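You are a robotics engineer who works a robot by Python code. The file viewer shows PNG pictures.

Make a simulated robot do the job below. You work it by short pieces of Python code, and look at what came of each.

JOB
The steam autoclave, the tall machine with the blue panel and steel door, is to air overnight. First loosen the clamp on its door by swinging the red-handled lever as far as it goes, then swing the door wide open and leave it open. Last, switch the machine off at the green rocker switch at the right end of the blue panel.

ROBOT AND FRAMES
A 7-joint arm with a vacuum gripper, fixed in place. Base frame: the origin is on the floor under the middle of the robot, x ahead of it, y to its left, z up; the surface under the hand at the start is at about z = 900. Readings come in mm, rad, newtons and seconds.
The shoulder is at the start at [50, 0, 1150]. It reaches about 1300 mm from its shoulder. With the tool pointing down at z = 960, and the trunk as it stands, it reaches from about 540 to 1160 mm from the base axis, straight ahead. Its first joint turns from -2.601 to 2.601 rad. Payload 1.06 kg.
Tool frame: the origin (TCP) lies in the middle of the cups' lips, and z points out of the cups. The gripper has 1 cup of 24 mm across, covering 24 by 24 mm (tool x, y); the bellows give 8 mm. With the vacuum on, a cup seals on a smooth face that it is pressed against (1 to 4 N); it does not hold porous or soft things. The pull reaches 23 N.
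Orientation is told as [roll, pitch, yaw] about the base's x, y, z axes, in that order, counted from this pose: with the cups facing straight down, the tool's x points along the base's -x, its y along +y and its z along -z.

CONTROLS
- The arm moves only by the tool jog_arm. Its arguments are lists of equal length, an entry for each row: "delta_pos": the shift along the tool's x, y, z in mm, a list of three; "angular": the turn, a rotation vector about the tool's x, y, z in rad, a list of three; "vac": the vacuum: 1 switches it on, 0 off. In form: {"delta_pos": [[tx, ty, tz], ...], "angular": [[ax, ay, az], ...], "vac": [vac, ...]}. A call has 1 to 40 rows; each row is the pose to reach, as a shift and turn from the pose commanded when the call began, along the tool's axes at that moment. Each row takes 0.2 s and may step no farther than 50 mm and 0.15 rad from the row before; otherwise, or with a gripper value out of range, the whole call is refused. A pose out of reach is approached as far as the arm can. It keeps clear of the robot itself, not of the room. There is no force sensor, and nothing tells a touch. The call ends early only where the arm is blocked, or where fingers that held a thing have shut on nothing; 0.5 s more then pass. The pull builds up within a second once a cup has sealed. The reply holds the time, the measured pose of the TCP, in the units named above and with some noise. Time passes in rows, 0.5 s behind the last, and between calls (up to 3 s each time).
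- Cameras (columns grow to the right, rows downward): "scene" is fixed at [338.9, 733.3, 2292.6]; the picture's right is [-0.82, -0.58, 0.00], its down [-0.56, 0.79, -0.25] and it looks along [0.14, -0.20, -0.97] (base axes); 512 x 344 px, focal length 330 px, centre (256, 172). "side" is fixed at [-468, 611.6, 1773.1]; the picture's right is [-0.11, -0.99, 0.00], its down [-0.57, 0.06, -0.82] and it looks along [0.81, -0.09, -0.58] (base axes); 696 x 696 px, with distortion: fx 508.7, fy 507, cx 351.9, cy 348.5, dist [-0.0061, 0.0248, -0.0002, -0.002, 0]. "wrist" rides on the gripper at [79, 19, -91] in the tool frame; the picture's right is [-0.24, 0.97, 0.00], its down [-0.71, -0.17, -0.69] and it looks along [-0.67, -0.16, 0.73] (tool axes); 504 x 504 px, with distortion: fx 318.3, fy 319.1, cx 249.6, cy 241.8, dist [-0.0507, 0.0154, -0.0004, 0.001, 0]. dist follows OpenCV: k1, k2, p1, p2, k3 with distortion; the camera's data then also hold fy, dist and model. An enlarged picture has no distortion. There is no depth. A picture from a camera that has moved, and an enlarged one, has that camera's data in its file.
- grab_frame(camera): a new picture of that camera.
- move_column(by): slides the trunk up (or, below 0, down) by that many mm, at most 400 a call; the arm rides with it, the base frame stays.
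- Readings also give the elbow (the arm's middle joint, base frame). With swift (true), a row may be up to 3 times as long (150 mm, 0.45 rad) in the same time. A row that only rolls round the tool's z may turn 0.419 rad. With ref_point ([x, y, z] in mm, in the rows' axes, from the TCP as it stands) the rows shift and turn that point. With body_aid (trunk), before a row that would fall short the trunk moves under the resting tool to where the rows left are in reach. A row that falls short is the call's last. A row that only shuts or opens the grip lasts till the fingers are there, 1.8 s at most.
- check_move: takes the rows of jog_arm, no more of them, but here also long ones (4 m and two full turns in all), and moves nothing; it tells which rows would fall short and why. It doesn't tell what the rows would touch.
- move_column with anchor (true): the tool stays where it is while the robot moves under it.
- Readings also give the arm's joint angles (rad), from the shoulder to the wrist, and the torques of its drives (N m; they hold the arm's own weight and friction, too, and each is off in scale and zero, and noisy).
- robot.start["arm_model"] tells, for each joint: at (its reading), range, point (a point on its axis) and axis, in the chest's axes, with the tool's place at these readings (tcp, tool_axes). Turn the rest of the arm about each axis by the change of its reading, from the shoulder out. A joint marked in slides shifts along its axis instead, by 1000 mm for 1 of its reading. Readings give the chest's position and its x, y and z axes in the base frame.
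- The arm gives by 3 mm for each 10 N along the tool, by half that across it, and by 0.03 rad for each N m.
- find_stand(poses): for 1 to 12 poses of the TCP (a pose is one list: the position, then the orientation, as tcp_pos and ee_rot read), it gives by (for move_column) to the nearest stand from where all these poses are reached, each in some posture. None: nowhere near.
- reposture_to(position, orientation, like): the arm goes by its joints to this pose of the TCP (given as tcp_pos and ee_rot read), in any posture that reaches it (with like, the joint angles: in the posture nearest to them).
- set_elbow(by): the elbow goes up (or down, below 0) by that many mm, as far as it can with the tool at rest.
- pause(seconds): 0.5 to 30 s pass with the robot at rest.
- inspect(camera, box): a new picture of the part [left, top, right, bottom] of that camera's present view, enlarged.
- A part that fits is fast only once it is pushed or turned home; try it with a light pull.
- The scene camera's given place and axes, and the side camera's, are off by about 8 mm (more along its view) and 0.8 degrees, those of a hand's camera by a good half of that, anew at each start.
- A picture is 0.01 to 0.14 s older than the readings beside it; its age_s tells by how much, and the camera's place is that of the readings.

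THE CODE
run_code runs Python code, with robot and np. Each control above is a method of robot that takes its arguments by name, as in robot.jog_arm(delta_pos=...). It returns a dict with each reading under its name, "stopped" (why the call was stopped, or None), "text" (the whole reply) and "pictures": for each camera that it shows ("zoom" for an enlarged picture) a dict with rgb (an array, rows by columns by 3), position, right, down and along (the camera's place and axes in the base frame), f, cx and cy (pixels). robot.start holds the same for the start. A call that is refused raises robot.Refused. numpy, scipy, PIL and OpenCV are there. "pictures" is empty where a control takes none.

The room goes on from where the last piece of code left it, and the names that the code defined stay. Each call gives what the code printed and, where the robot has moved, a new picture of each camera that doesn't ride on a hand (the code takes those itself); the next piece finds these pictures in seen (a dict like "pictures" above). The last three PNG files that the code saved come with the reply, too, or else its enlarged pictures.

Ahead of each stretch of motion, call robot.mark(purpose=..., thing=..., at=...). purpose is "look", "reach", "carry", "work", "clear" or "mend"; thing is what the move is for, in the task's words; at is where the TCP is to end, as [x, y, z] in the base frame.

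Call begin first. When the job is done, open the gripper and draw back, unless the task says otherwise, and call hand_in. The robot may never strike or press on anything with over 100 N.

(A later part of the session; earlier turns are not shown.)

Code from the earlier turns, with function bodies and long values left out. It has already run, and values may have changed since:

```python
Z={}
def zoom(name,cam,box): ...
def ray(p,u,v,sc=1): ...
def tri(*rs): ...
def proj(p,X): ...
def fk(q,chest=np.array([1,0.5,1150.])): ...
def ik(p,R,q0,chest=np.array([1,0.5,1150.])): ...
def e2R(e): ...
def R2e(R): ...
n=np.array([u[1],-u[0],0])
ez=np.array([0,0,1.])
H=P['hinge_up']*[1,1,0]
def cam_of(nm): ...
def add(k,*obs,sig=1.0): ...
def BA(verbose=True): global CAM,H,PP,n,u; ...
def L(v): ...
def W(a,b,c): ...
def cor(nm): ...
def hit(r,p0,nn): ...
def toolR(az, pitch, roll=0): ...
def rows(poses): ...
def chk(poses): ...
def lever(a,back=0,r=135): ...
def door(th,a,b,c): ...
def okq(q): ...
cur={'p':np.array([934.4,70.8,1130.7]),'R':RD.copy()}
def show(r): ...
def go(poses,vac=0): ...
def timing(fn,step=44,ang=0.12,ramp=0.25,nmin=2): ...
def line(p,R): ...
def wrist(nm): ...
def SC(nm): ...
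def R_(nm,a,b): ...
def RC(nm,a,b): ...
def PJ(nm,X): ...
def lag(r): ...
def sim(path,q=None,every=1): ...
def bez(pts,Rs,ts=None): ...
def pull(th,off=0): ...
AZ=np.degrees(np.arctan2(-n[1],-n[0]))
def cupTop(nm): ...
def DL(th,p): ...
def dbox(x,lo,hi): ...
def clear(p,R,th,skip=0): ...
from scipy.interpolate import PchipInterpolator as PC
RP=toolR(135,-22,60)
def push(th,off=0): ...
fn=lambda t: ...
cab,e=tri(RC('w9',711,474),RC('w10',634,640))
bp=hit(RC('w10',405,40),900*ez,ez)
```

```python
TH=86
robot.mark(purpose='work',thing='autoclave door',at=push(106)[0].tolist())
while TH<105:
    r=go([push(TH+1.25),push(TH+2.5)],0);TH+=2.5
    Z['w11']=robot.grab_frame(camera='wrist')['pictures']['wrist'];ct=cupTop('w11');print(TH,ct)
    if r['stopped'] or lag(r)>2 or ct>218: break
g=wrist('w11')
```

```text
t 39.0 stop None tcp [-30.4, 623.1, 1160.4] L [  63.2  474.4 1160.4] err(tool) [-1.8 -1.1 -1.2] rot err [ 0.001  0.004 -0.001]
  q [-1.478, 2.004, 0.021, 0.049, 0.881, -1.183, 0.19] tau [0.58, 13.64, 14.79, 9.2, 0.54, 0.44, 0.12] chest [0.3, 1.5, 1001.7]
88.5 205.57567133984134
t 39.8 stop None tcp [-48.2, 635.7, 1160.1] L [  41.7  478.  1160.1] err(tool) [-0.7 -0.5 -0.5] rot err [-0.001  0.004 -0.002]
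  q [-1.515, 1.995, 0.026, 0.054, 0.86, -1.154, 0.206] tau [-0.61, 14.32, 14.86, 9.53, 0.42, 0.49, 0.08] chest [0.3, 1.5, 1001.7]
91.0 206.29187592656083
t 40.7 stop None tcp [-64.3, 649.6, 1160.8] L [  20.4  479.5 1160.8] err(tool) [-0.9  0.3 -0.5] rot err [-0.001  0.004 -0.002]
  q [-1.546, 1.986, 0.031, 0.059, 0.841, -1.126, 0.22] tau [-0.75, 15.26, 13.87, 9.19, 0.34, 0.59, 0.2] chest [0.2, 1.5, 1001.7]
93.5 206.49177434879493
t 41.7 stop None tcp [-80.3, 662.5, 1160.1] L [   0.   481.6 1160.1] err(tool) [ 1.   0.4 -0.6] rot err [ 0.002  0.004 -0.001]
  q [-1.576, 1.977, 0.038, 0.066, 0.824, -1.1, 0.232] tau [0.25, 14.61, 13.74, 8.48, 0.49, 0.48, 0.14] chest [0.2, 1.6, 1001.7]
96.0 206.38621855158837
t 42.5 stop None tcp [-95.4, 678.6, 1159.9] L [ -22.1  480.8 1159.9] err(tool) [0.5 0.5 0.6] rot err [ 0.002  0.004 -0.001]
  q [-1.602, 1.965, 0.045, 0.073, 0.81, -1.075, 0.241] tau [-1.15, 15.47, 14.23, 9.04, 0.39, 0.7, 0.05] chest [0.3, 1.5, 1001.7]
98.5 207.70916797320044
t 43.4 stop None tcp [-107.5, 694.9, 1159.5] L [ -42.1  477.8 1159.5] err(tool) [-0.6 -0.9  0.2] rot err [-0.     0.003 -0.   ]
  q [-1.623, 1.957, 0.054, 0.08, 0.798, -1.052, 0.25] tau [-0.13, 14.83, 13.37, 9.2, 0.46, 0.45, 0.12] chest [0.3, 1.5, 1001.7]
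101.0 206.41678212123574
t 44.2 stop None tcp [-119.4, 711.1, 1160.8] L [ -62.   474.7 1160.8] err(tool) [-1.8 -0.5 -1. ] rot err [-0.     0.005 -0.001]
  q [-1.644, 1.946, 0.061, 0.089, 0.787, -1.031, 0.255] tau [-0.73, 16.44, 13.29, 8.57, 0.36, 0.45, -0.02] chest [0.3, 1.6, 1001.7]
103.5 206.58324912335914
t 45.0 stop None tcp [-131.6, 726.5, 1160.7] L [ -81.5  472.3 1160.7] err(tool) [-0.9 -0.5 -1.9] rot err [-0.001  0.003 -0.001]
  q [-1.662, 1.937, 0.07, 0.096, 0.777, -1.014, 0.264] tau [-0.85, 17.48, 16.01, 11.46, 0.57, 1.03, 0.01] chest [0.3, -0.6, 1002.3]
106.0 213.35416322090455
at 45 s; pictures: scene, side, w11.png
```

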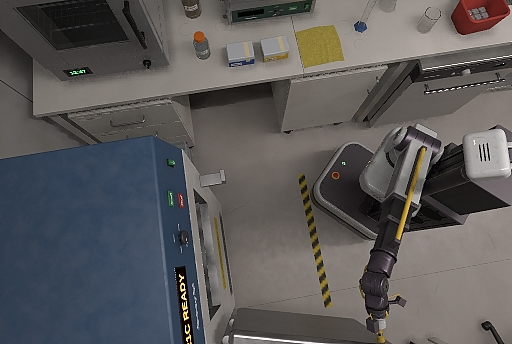

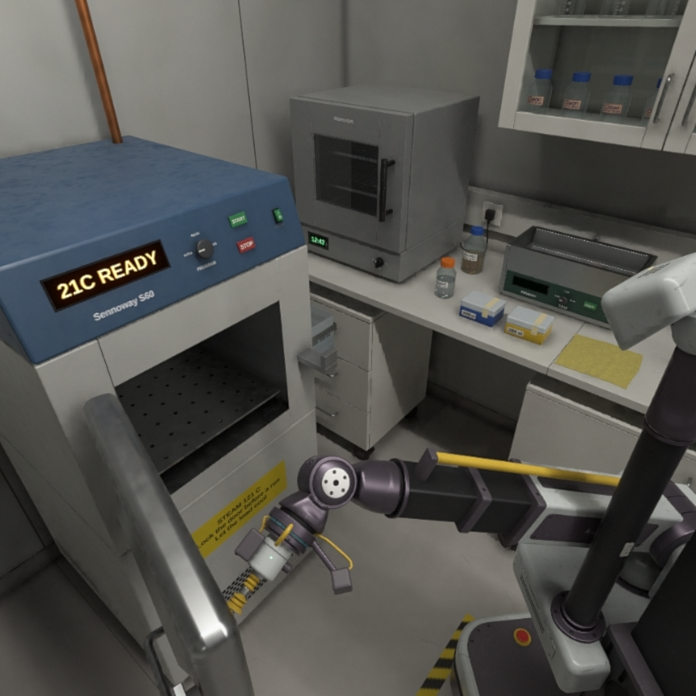

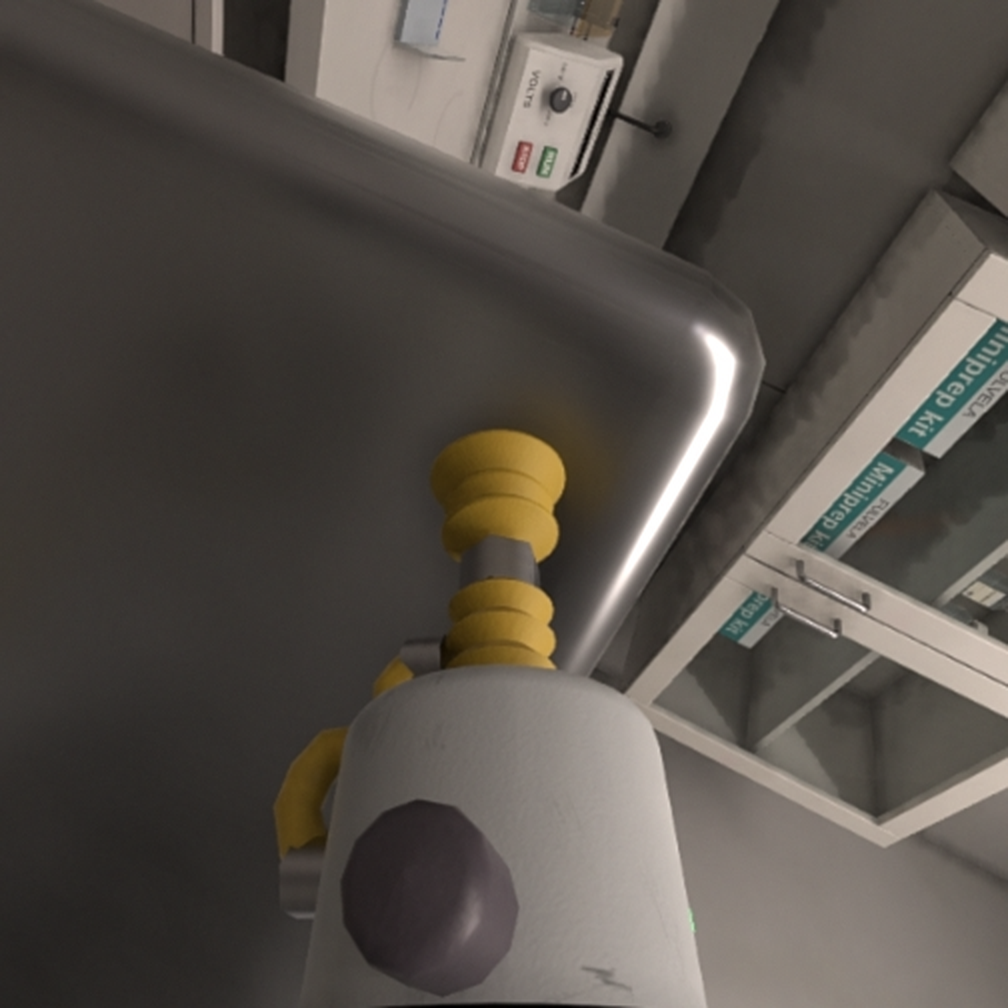

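```python
dIO=PP['O']-PP['I'];dIO/=np.linalg.norm(dIO)
SWP=PP['O']+7.5*dIO;RS=toolR(AZ,-7,0);print(L(SWP))
pe=SWP-28*RS[:,2]
B=bez([cur['p'],cur['p']-150*cur['R'][:,2],W(400,300,1320),pe-130*RS[:,2],pe],[RP,RP])
ang=PC([0,.08,.9,1],[[135,-22,60],[135,-22,60],[AZ,-7,0],[AZ,-7,0]])
path=timing(fn,step=46,ang=.13,ramp=.25);print(len(path))
q=sim(path,every=2);print([clear(p,R,105)[0] for p,R in path]);c=chk(path+[(SWP+18*RS[:,2],RS)])
if c['text'].startswith('every'):
    robot.mark(purpose='reach',thing='green rocker switch',at=pe.tolist())
    r=go(path,0)
    wrist('w12');zoom('s12','side',[225,160,345,280]);zoom('c12','scene',[140,125,246,196])
```

```text
[ 546.179  -56.292 1342.658]
26
0 [ -80.  473. 1161.] wrist [  99.  474. 1234.] [-1.661  1.938  0.069  0.095  0.776 -1.013  0.265]
2 [ -54.  471. 1171.] wrist [ 125.  472. 1244.] [-1.629  1.963  0.062  0.088  0.79  -1.051  0.261]
4 [  -3.  460. 1190.] wrist [ 176.  462. 1262.] [-1.554  2.01   0.052  0.078  0.821 -1.125  0.246]
6 [  73.  434. 1216.] wrist [ 252.  453. 1285.] [-1.434  2.076  0.039  0.065  0.831 -1.176  0.214]
8 [ 152.  397. 1241.] wrist [ 327.  446. 1305.] [-1.299  2.139  0.029  0.055  0.808 -1.178  0.165]
10 [ 228.  354. 1265.] wrist [ 391.  439. 1323.] [-1.168  2.187  0.025  0.051  0.754 -1.14   0.102]
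12 [ 301.  305. 1288.] wrist [ 441.  428. 1338.] [-1.053  2.214  0.027  0.053  0.661 -1.065  0.037]
14 [ 368.  253. 1307.] wrist [ 476.  406. 1350.] [-0.968  2.217  0.036  0.062  0.525 -0.963 -0.012]
16 [ 428.  195. 1325.] wrist [ 499.  372. 1360.] [-0.91   2.199  0.051  0.077  0.343 -0.85  -0.025]
18 [ 485.  128. 1339.] wrist [ 515.  316. 1368.] [-0.869  2.161  0.075  0.101  0.113 -0.742  0.01 ]
20 [ 527.   56. 1348.] wrist [ 529.  247. 1372.] [-0.836  2.113  0.105  0.131 -0.051 -0.668  0.054]
22 [ 543.    3. 1349.] wrist [ 543.  194. 1372.] [-0.812  2.077  0.128  0.154 -0.039 -0.629  0.034]
24 [ 546.  -25. 1346.] wrist [ 546.  167. 1370.] [-0.806  2.058  0.14   0.166 -0.031 -0.61   0.028]
25 [ 546.  -29. 1346.] wrist [ 546.  163. 1370.] [-0.806  2.056  0.141  0.167 -0.031 -0.607  0.027]
[-8, 1, 16, 37, 63, 94, 130, 165, 200, 234, 266, 297, 327, 319, 295, 269, 243, 214, 184, 153, 127, 106, 92, 83, 79, 77]
every row is in reach
t 51.2 stop None tcp [667.2, 639.1, 1345.6] L [ 546.8  -28.6 1345.6] err(tool) [ 0.4 -0.6  0.2] rot err [-0.005 -0.001  0.001]
  q [-0.805, 2.054, 0.143, 0.164, -0.023, -0.604, 0.021] tau [-0.82, 20.96, 17.13, 10.53, 0.02, 0.77, 0.15] chest [0.0, -0.2, 1002.3]
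at 51 s; pictures: scene, side, w12.png, s12.png, c12.png
```

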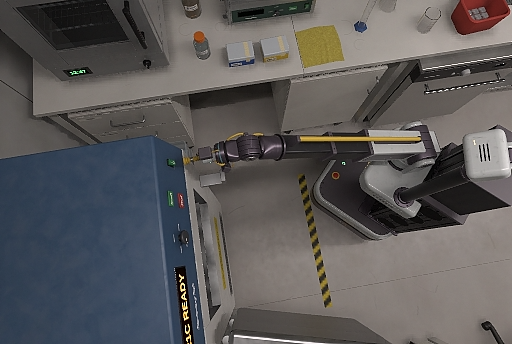

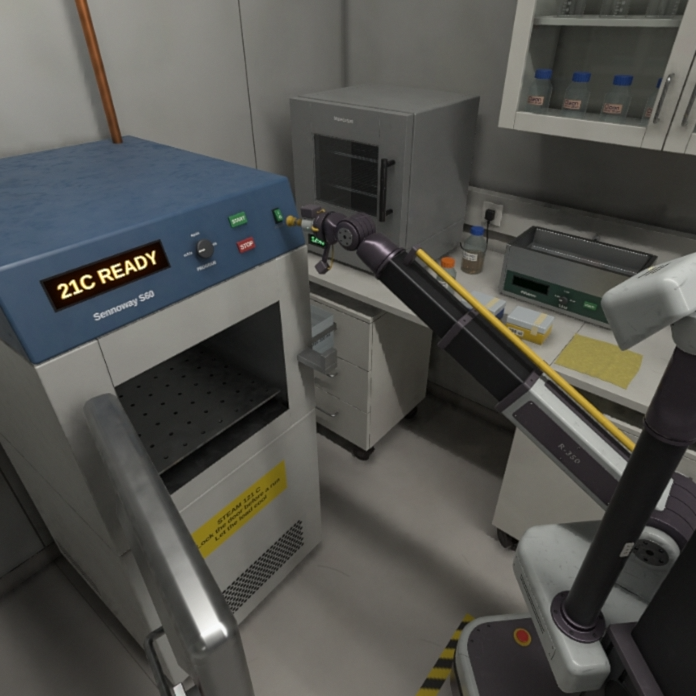

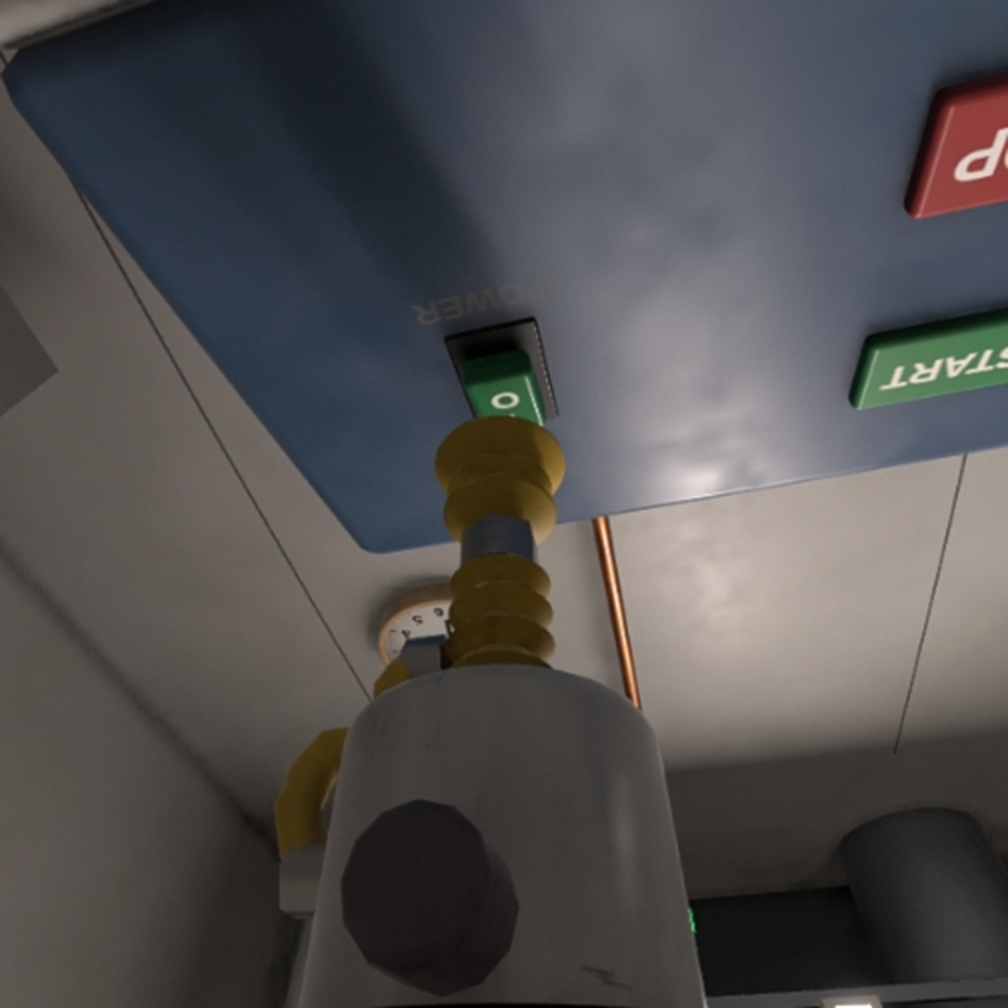

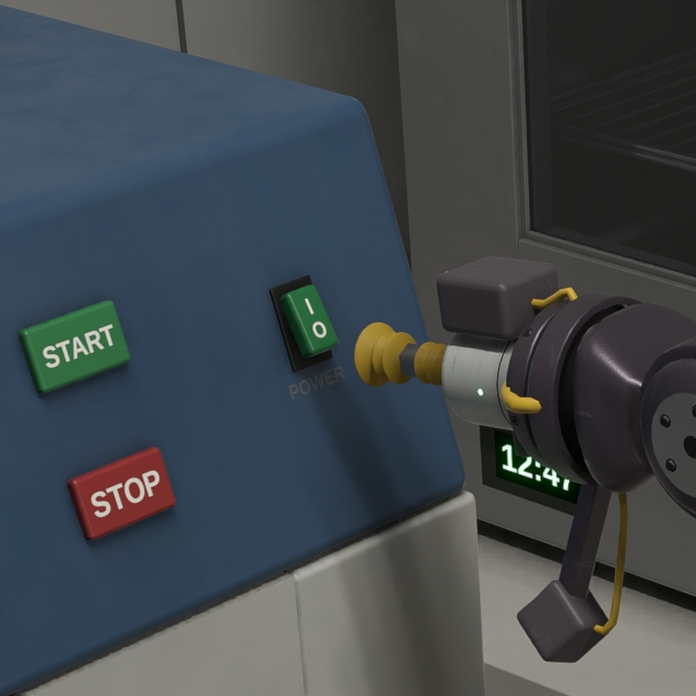

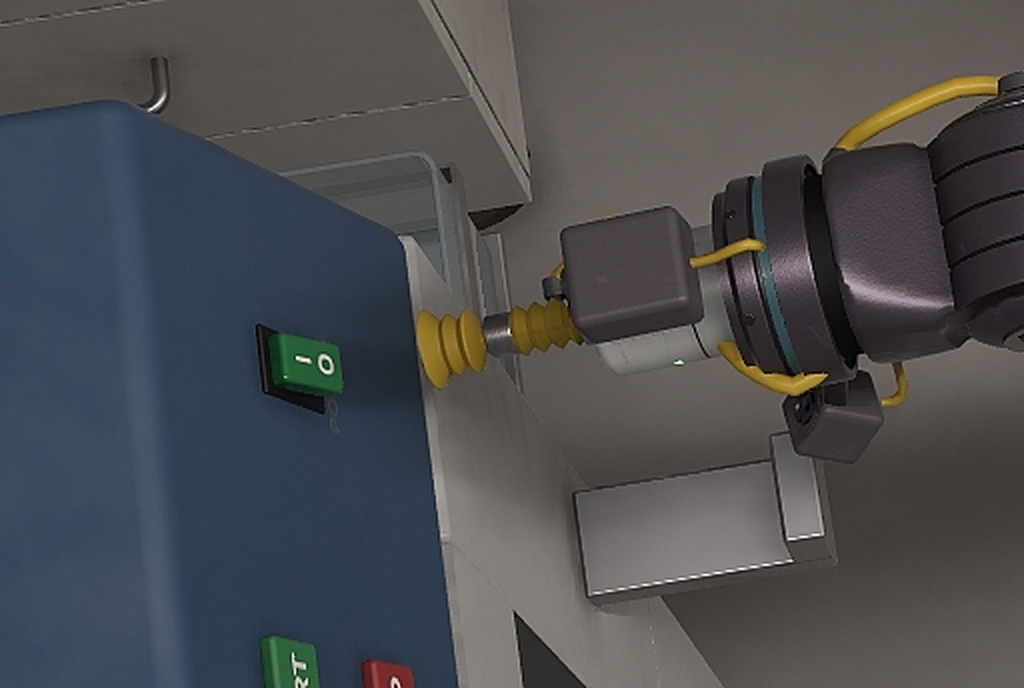

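```python
t2=np.array(r['tcp_pos'])
print(PJ('w12',[t2,PP['O'],SWP]),PJ('s12',[t2,SWP]),PJ('c12',[t2,SWP]))
O2,e=tri(RC('w12',505,401),RC('s12',320,330),RC('c12',326,364));print(L(O2),e)
T2,e=tri(RC('w12',500,466),RC('s12',376,354),RC('c12',431,349));print(L(T2),e)
dd=(O2-PP['O'])-(T2-t2);print(dd)
if np.linalg.norm(dd)<4:
    SW=SWP+dd-1*ez
    robot.mark(purpose='work',thing='green rocker switch',at=(SW+12*RS[:,2]).tolist())
    r=go([(SW+k*RS[:,2],RS) for k in(-21,-11,-3,2,6,9.5,12)],0)
    wrist('w13');zoom('s13','side',[225,160,345,280]);print(cupTop('w13'))
```

```text
[[508.669 454.833]
 [516.187 392.758]
 [509.933 375.776]] [[376.762 355.513]
 [327.109 347.306]] [[430.27  349.084]
 [342.988 368.3  ]]
[ 547.364  -59.683 1349.339] [2.1, 1.0, 1.1]
[ 547.293  -28.218 1346.518] [1.8, 1.0, 0.8]
[ 0.516 -0.406 -0.739]
t 53.1 stop None tcp [696.0, 666.5, 1337.9] L [ 547.9  -68.4 1337.9] err(tool) [ 1.5 -1.1  0.3] rot err [-0.005 -0.003  0.001]
  q [-0.803, 2.025, 0.159, 0.18, -0.021, -0.574, 0.021] tau [1.62, 21.07, 19.86, 13.38, 0.12, 0.81, 0.04] chest [0.5, -1.0, 1001.6]
218.26054879541746
at 53 s; pictures: scene, side, w13.png, s13.png
```

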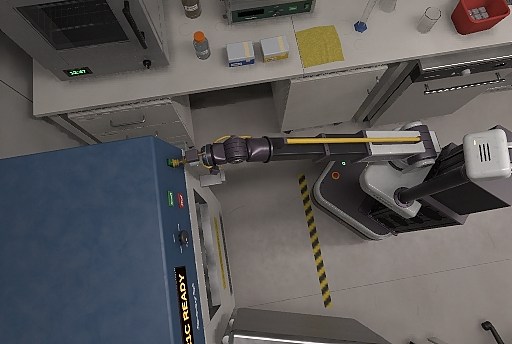

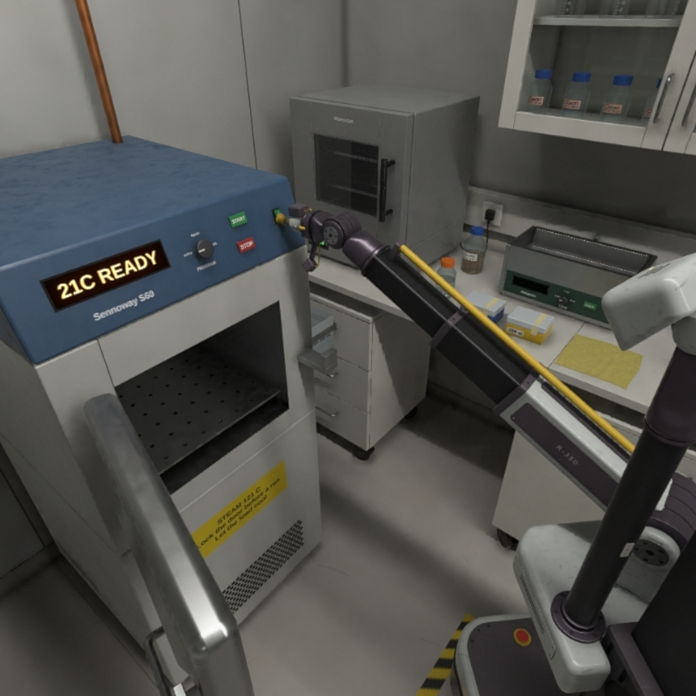

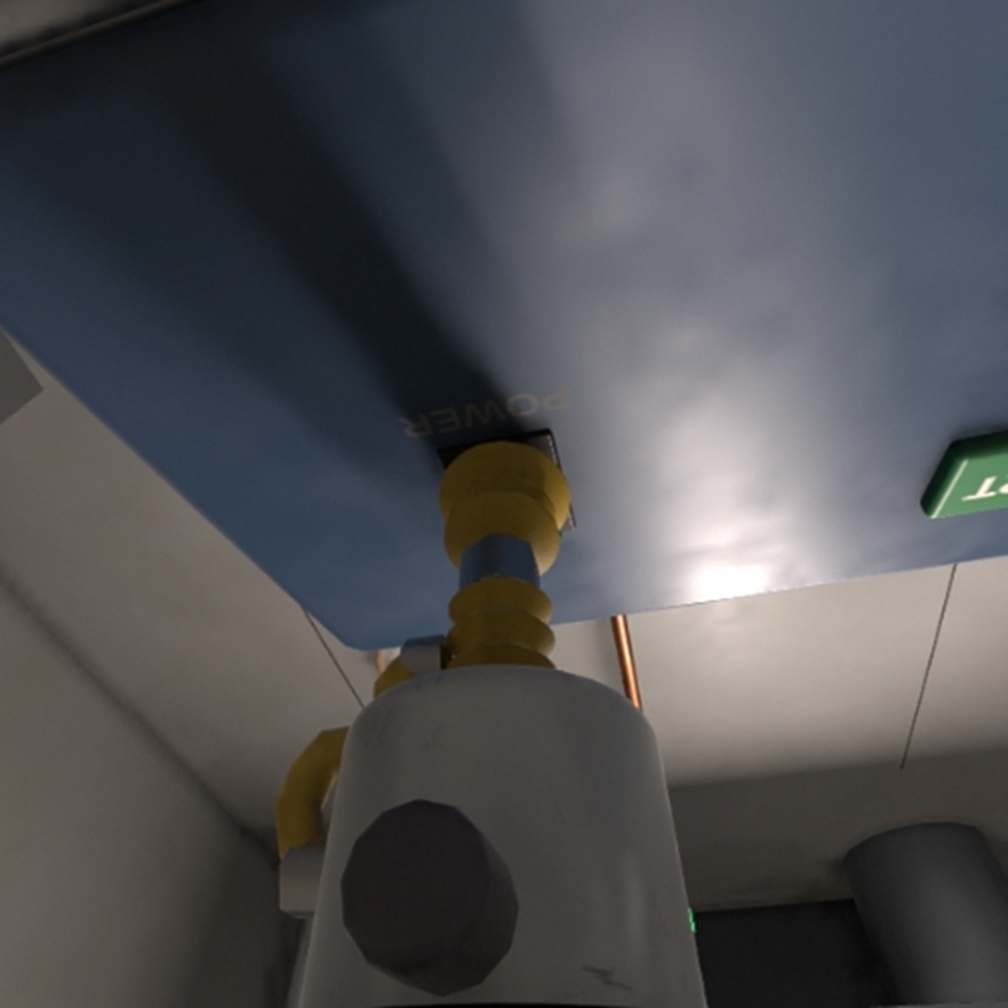

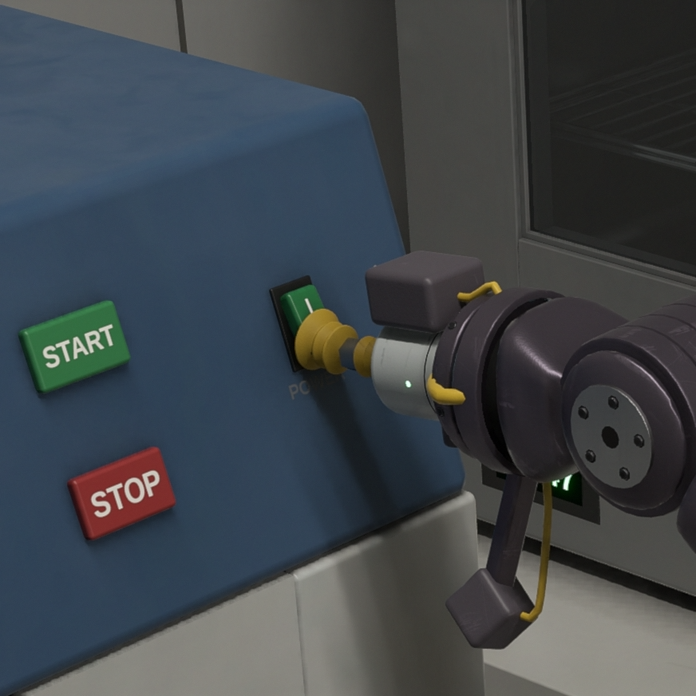

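```python
dP=toolR(AZ,-18)[:,2];p0=cur['p'].copy()
robot.mark(purpose='work',thing='green rocker switch',at=(p0+5*dP).tolist())
r=go([(p0+k*dP,RS) for k in(2,3.7,5)],0)
wrist('w14');zoom('s14','side',[225,160,345,280]);zoom('c14','scene',[140,125,246,196]);print(cupTop('w14'))
```

```text
t 54.0 stop None tcp [697.3, 668.5, 1338.3] L [ 547.4  -70.7 1338.3] err(tool) [-0.1 -0.6 -2.4] rot err [-0.005 -0.003  0.001]
  q [-0.805, 2.023, 0.161, 0.182, -0.021, -0.571, 0.021] tau [0.22, 18.72, 19.59, 14.11, 0.04, 0.64, 0.16] chest [0.4, -1.2, 1001.7]
222.91563370275816
at 54 s; pictures: scene, side, w14.png, s14.png, c14.png
```

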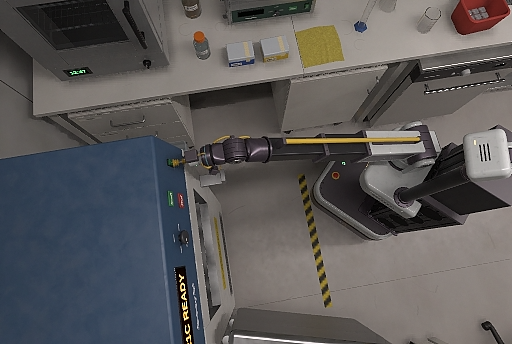

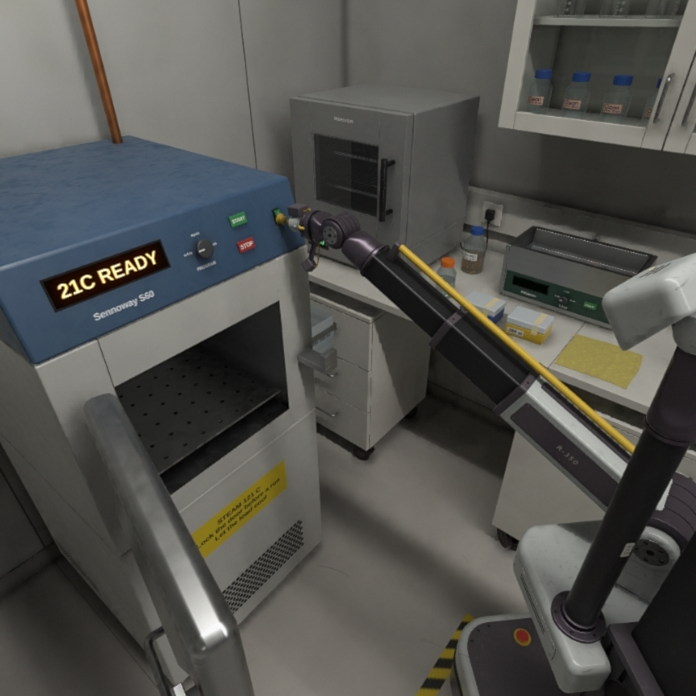

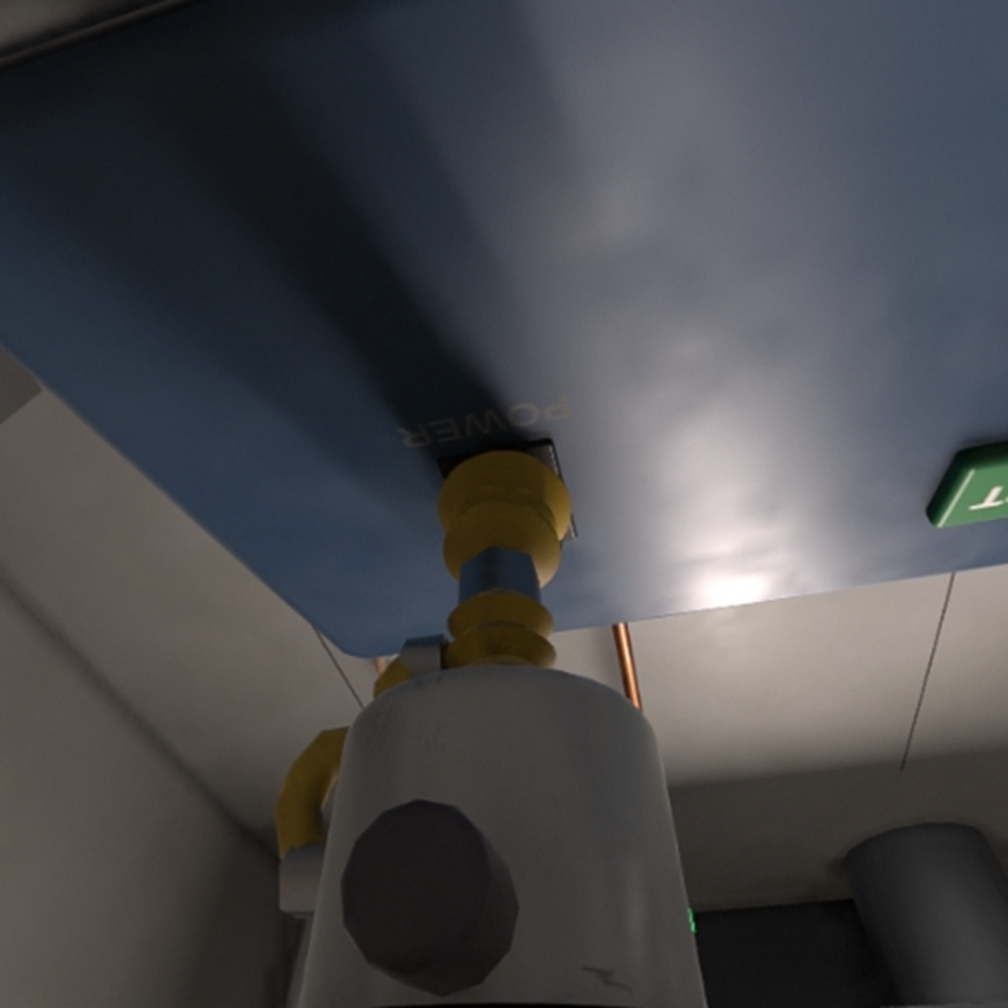

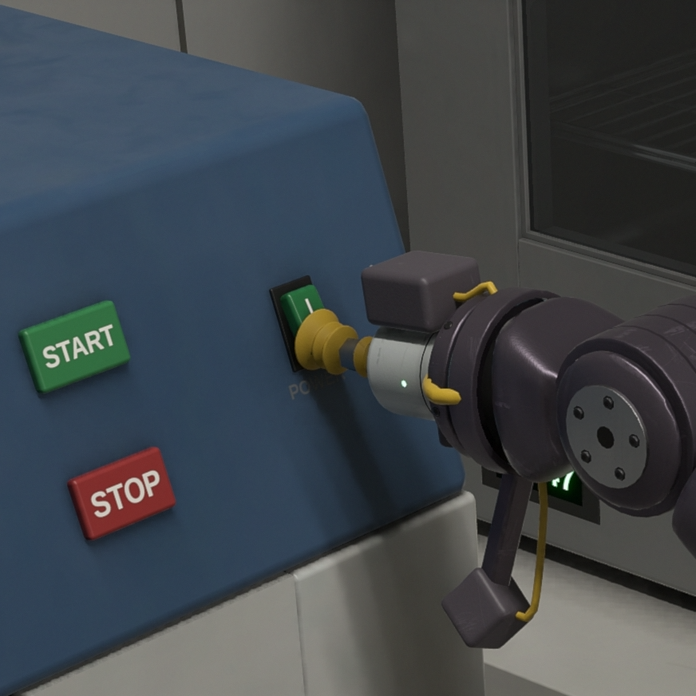

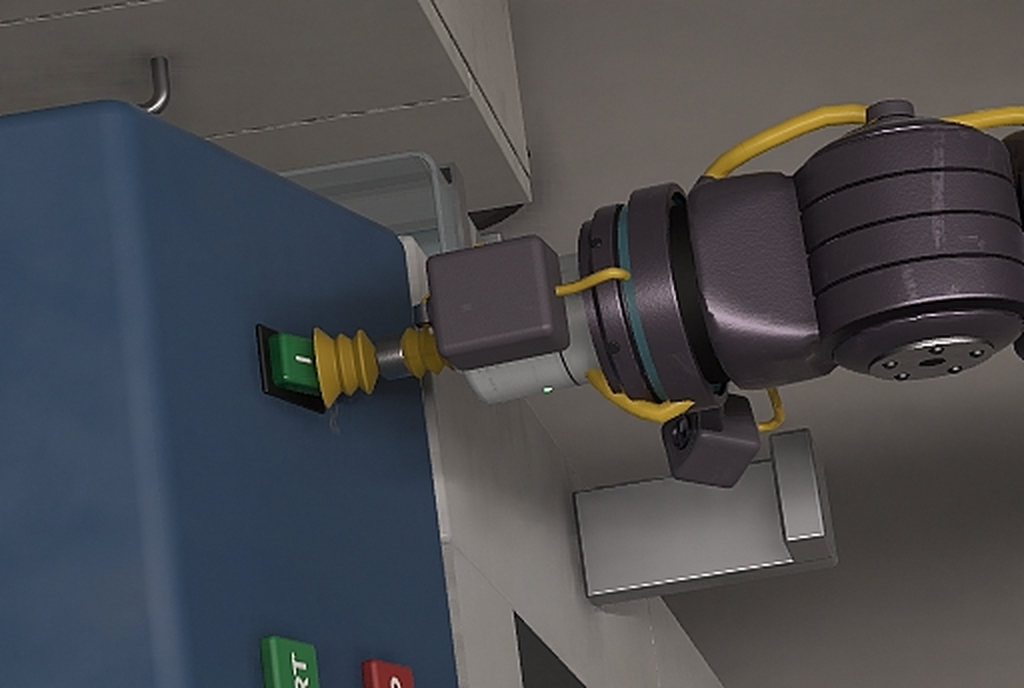

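```python
p0=cur['p'].copy();dv=-4.5*n-4*ez
robot.mark(purpose='work',thing='green rocker switch',at=(p0+dv).tolist())
r=go([(p0+k*dv,RS) for k in(.35,.7,1)],0)
wrist('w15');zoom('s15','side',[225,160,345,280]);zoom('c15','scene',[140,125,246,196]);print(cupTop('w15'))
```

```text
t 54.8 stop None tcp [697.9, 669.7, 1335.3] L [ 547.   -72.  1335.3] err(tool) [-0.7 -0.2 -5.7] rot err [-0.005 -0.007  0.001]
  q [-0.803, 2.018, 0.161, 0.182, -0.019, -0.564, 0.019] tau [-0.39, 17.18, 25.33, 19.62, 0.08, 0.92, 0.06] chest [-0.0, -1.5, 1001.6]
225.25184984359598
at 55 s; pictures: scene, side, w15.png, s15.png, c15.png
```

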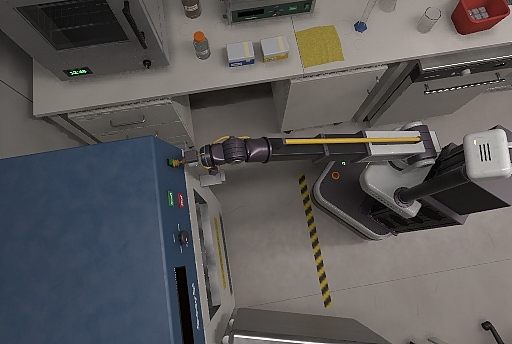

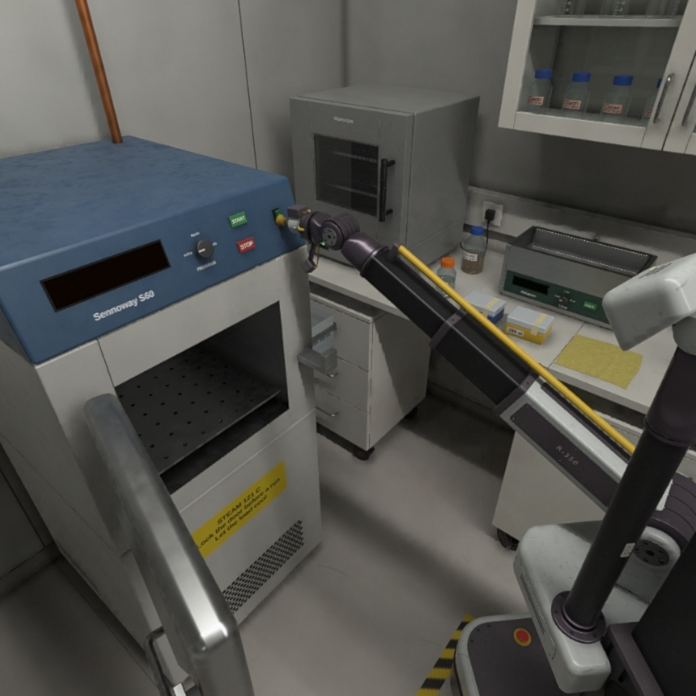

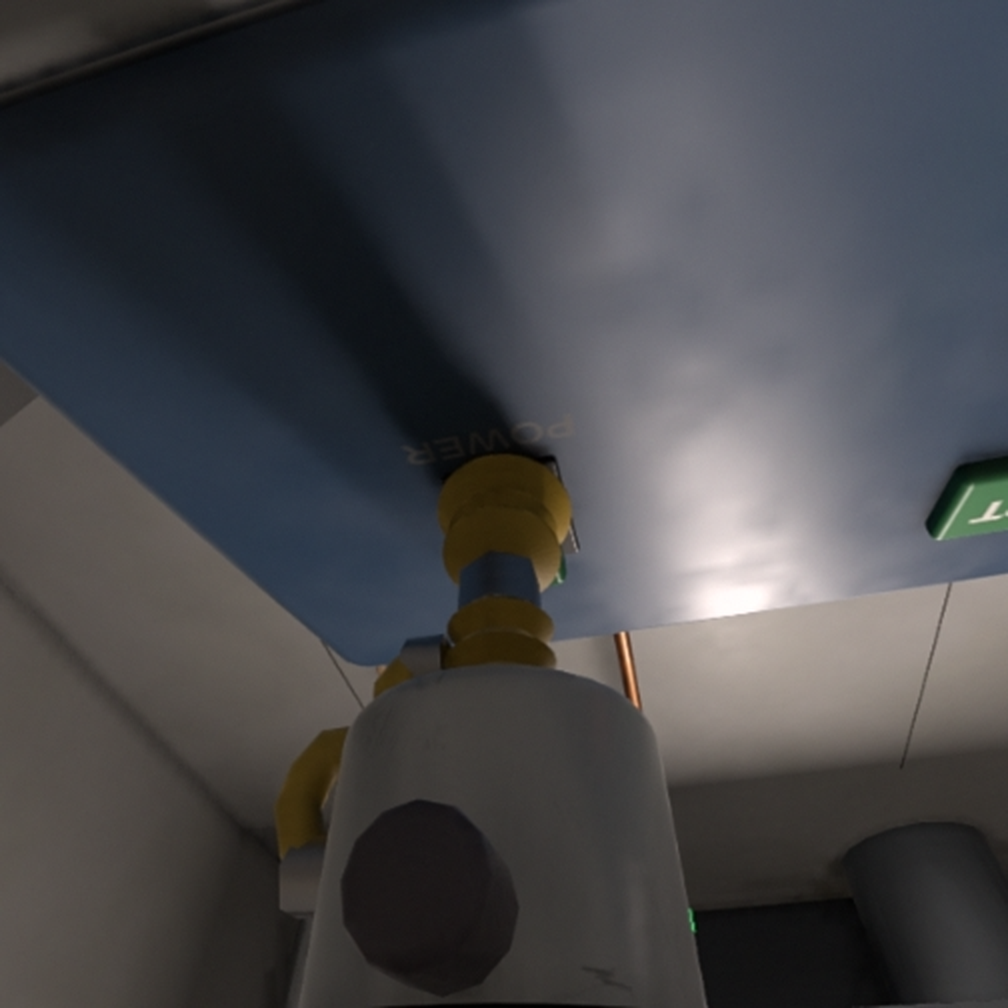

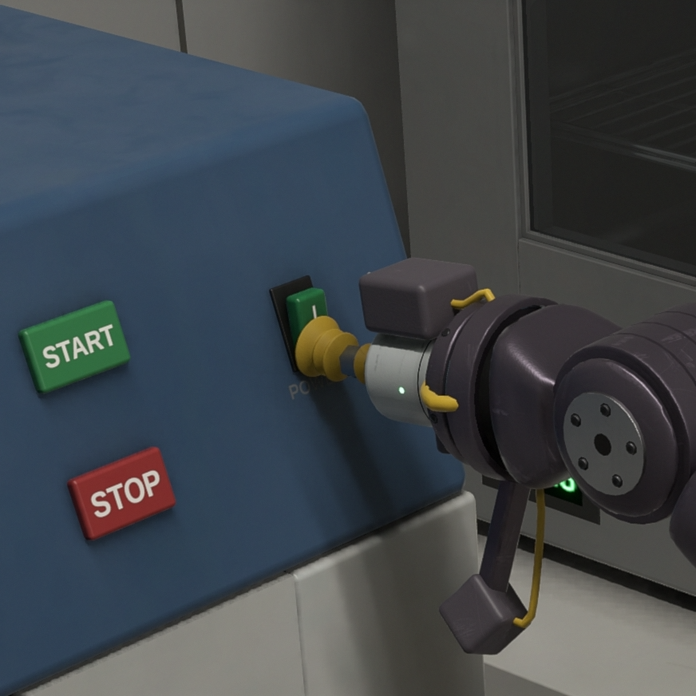

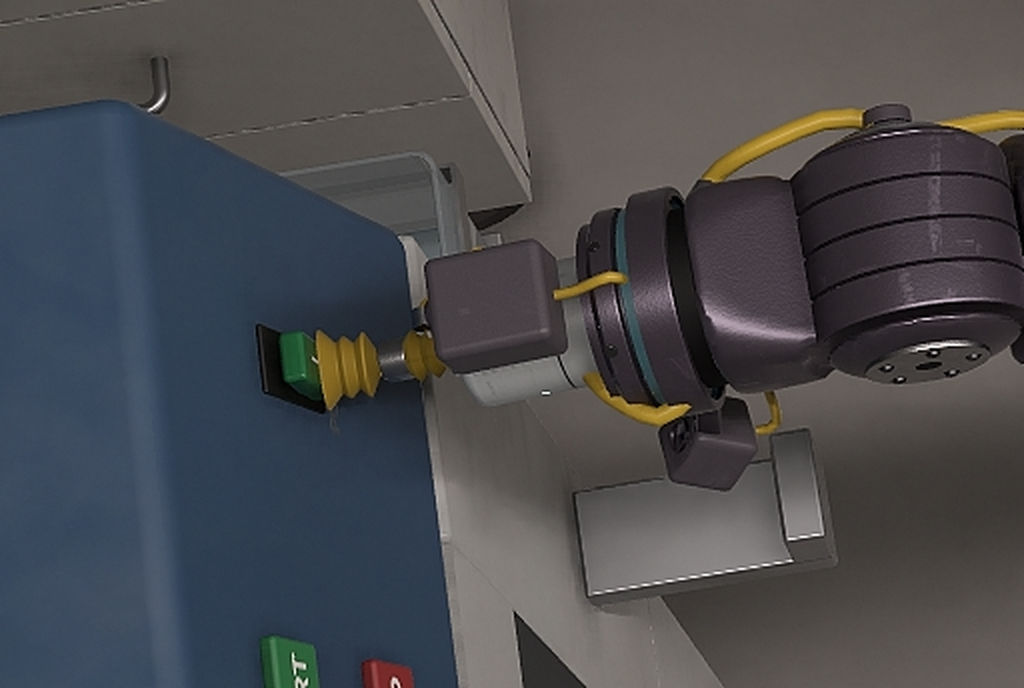

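```python
pe=cur['p']+190*n
path=timing(line(pe,RS),step=40,ramp=.3)
robot.mark(purpose='clear',thing='green rocker switch',at=pe.tolist())
r=go(path,0)
zoom('s16','side',[30,150,330,450]);zoom('s17','side',[120,576,260,696]);zoom('s18','side',[225,160,345,280])
for th in(103,105,107):
    print(th,PJ('s17',[door(th,496.8,36,1091.6),door(th,509,-15,1215)]))
```

```text
t 56.7 stop None tcp [568.4, 539.4, 1333.9] L [ 547.   111.7 1333.9] err(tool) [-0.1 -0.1  0.7] rot err [-0.004 -0.003  0.002]
  q [-0.808, 2.14, 0.08, 0.099, -0.024, -0.689, 0.023] tau [0.24, 16.18, 19.65, 13.27, 0.08, 0.74, 0.02] chest [0.8, -0.8, 1001.6]
103 [[378.729 623.331]
 [523.006 263.204]]
105 [[307.246 667.753]
 [448.358 314.64 ]]
107 [[233.177 710.821]
 [369.971 365.44 ]]
at 57 s; pictures: scene, side, s16.png, s17.png, s18.png
```

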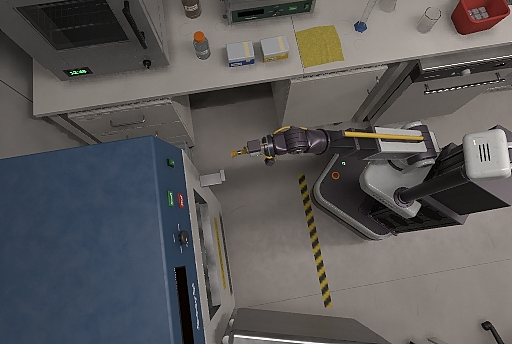

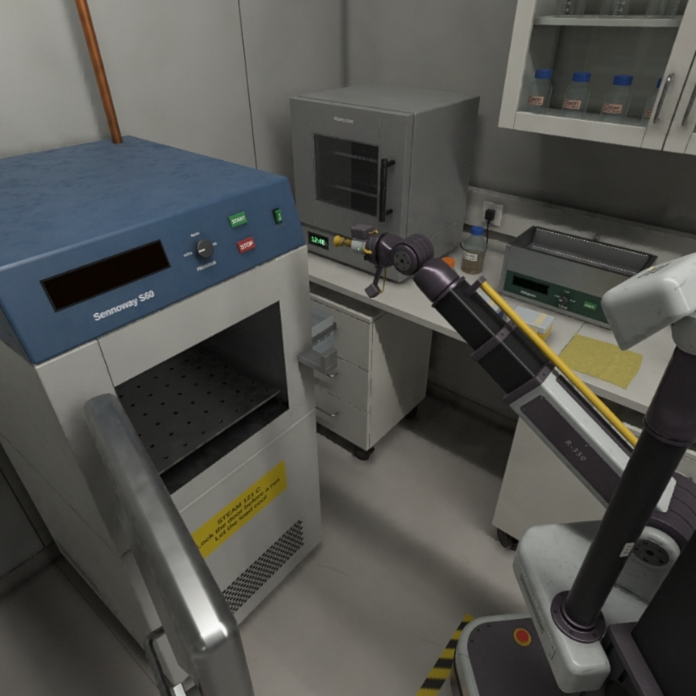

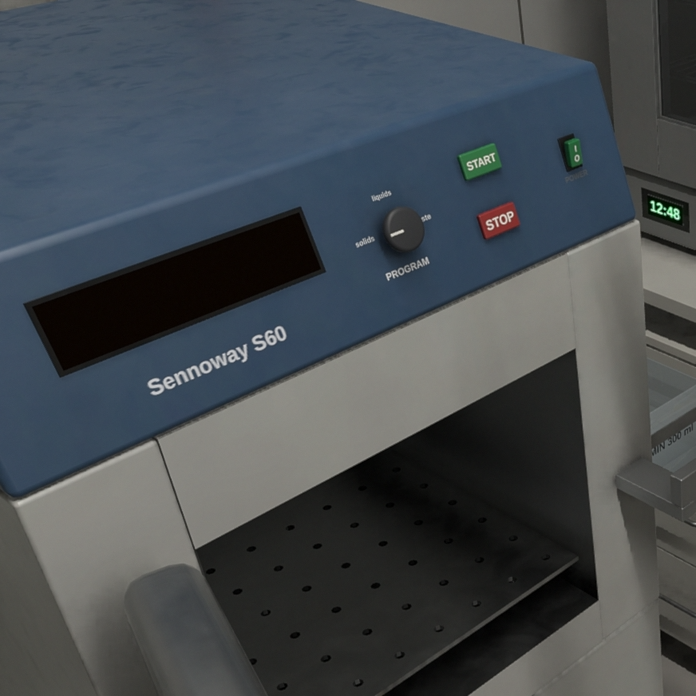

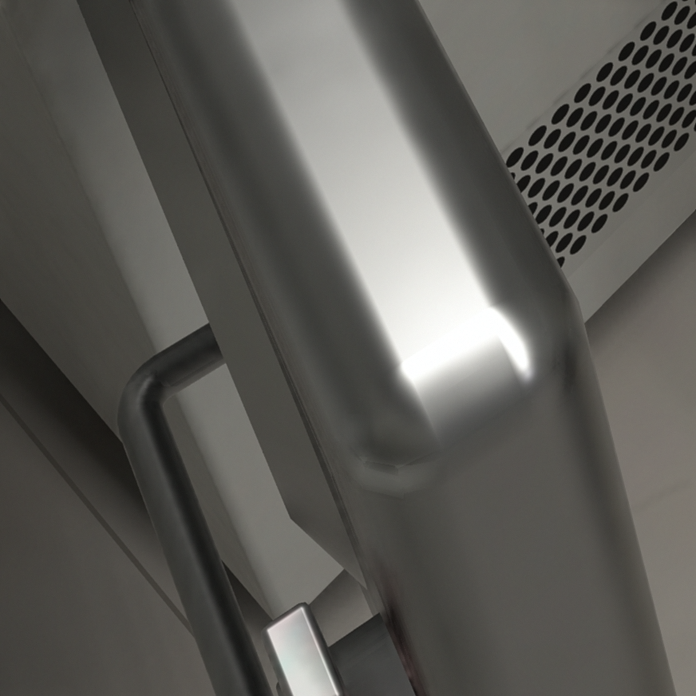

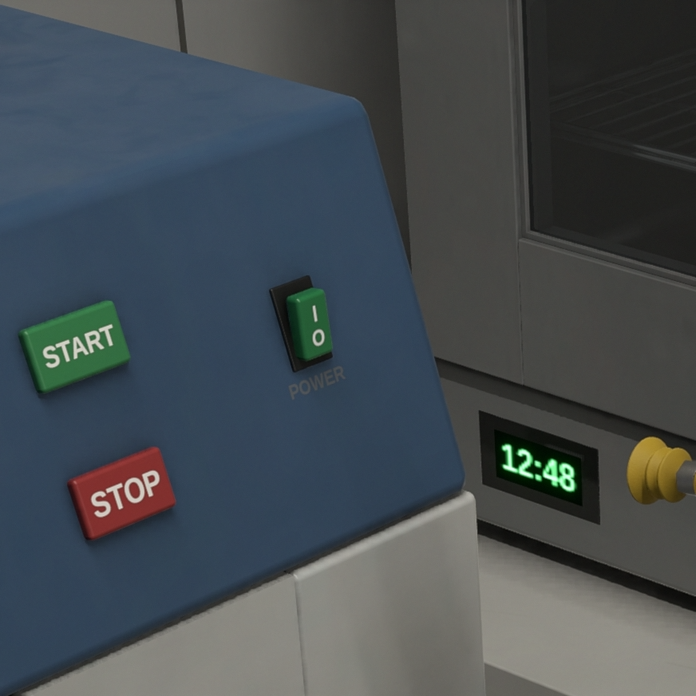

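Request:
hand_in()

```text
Handed in.
```

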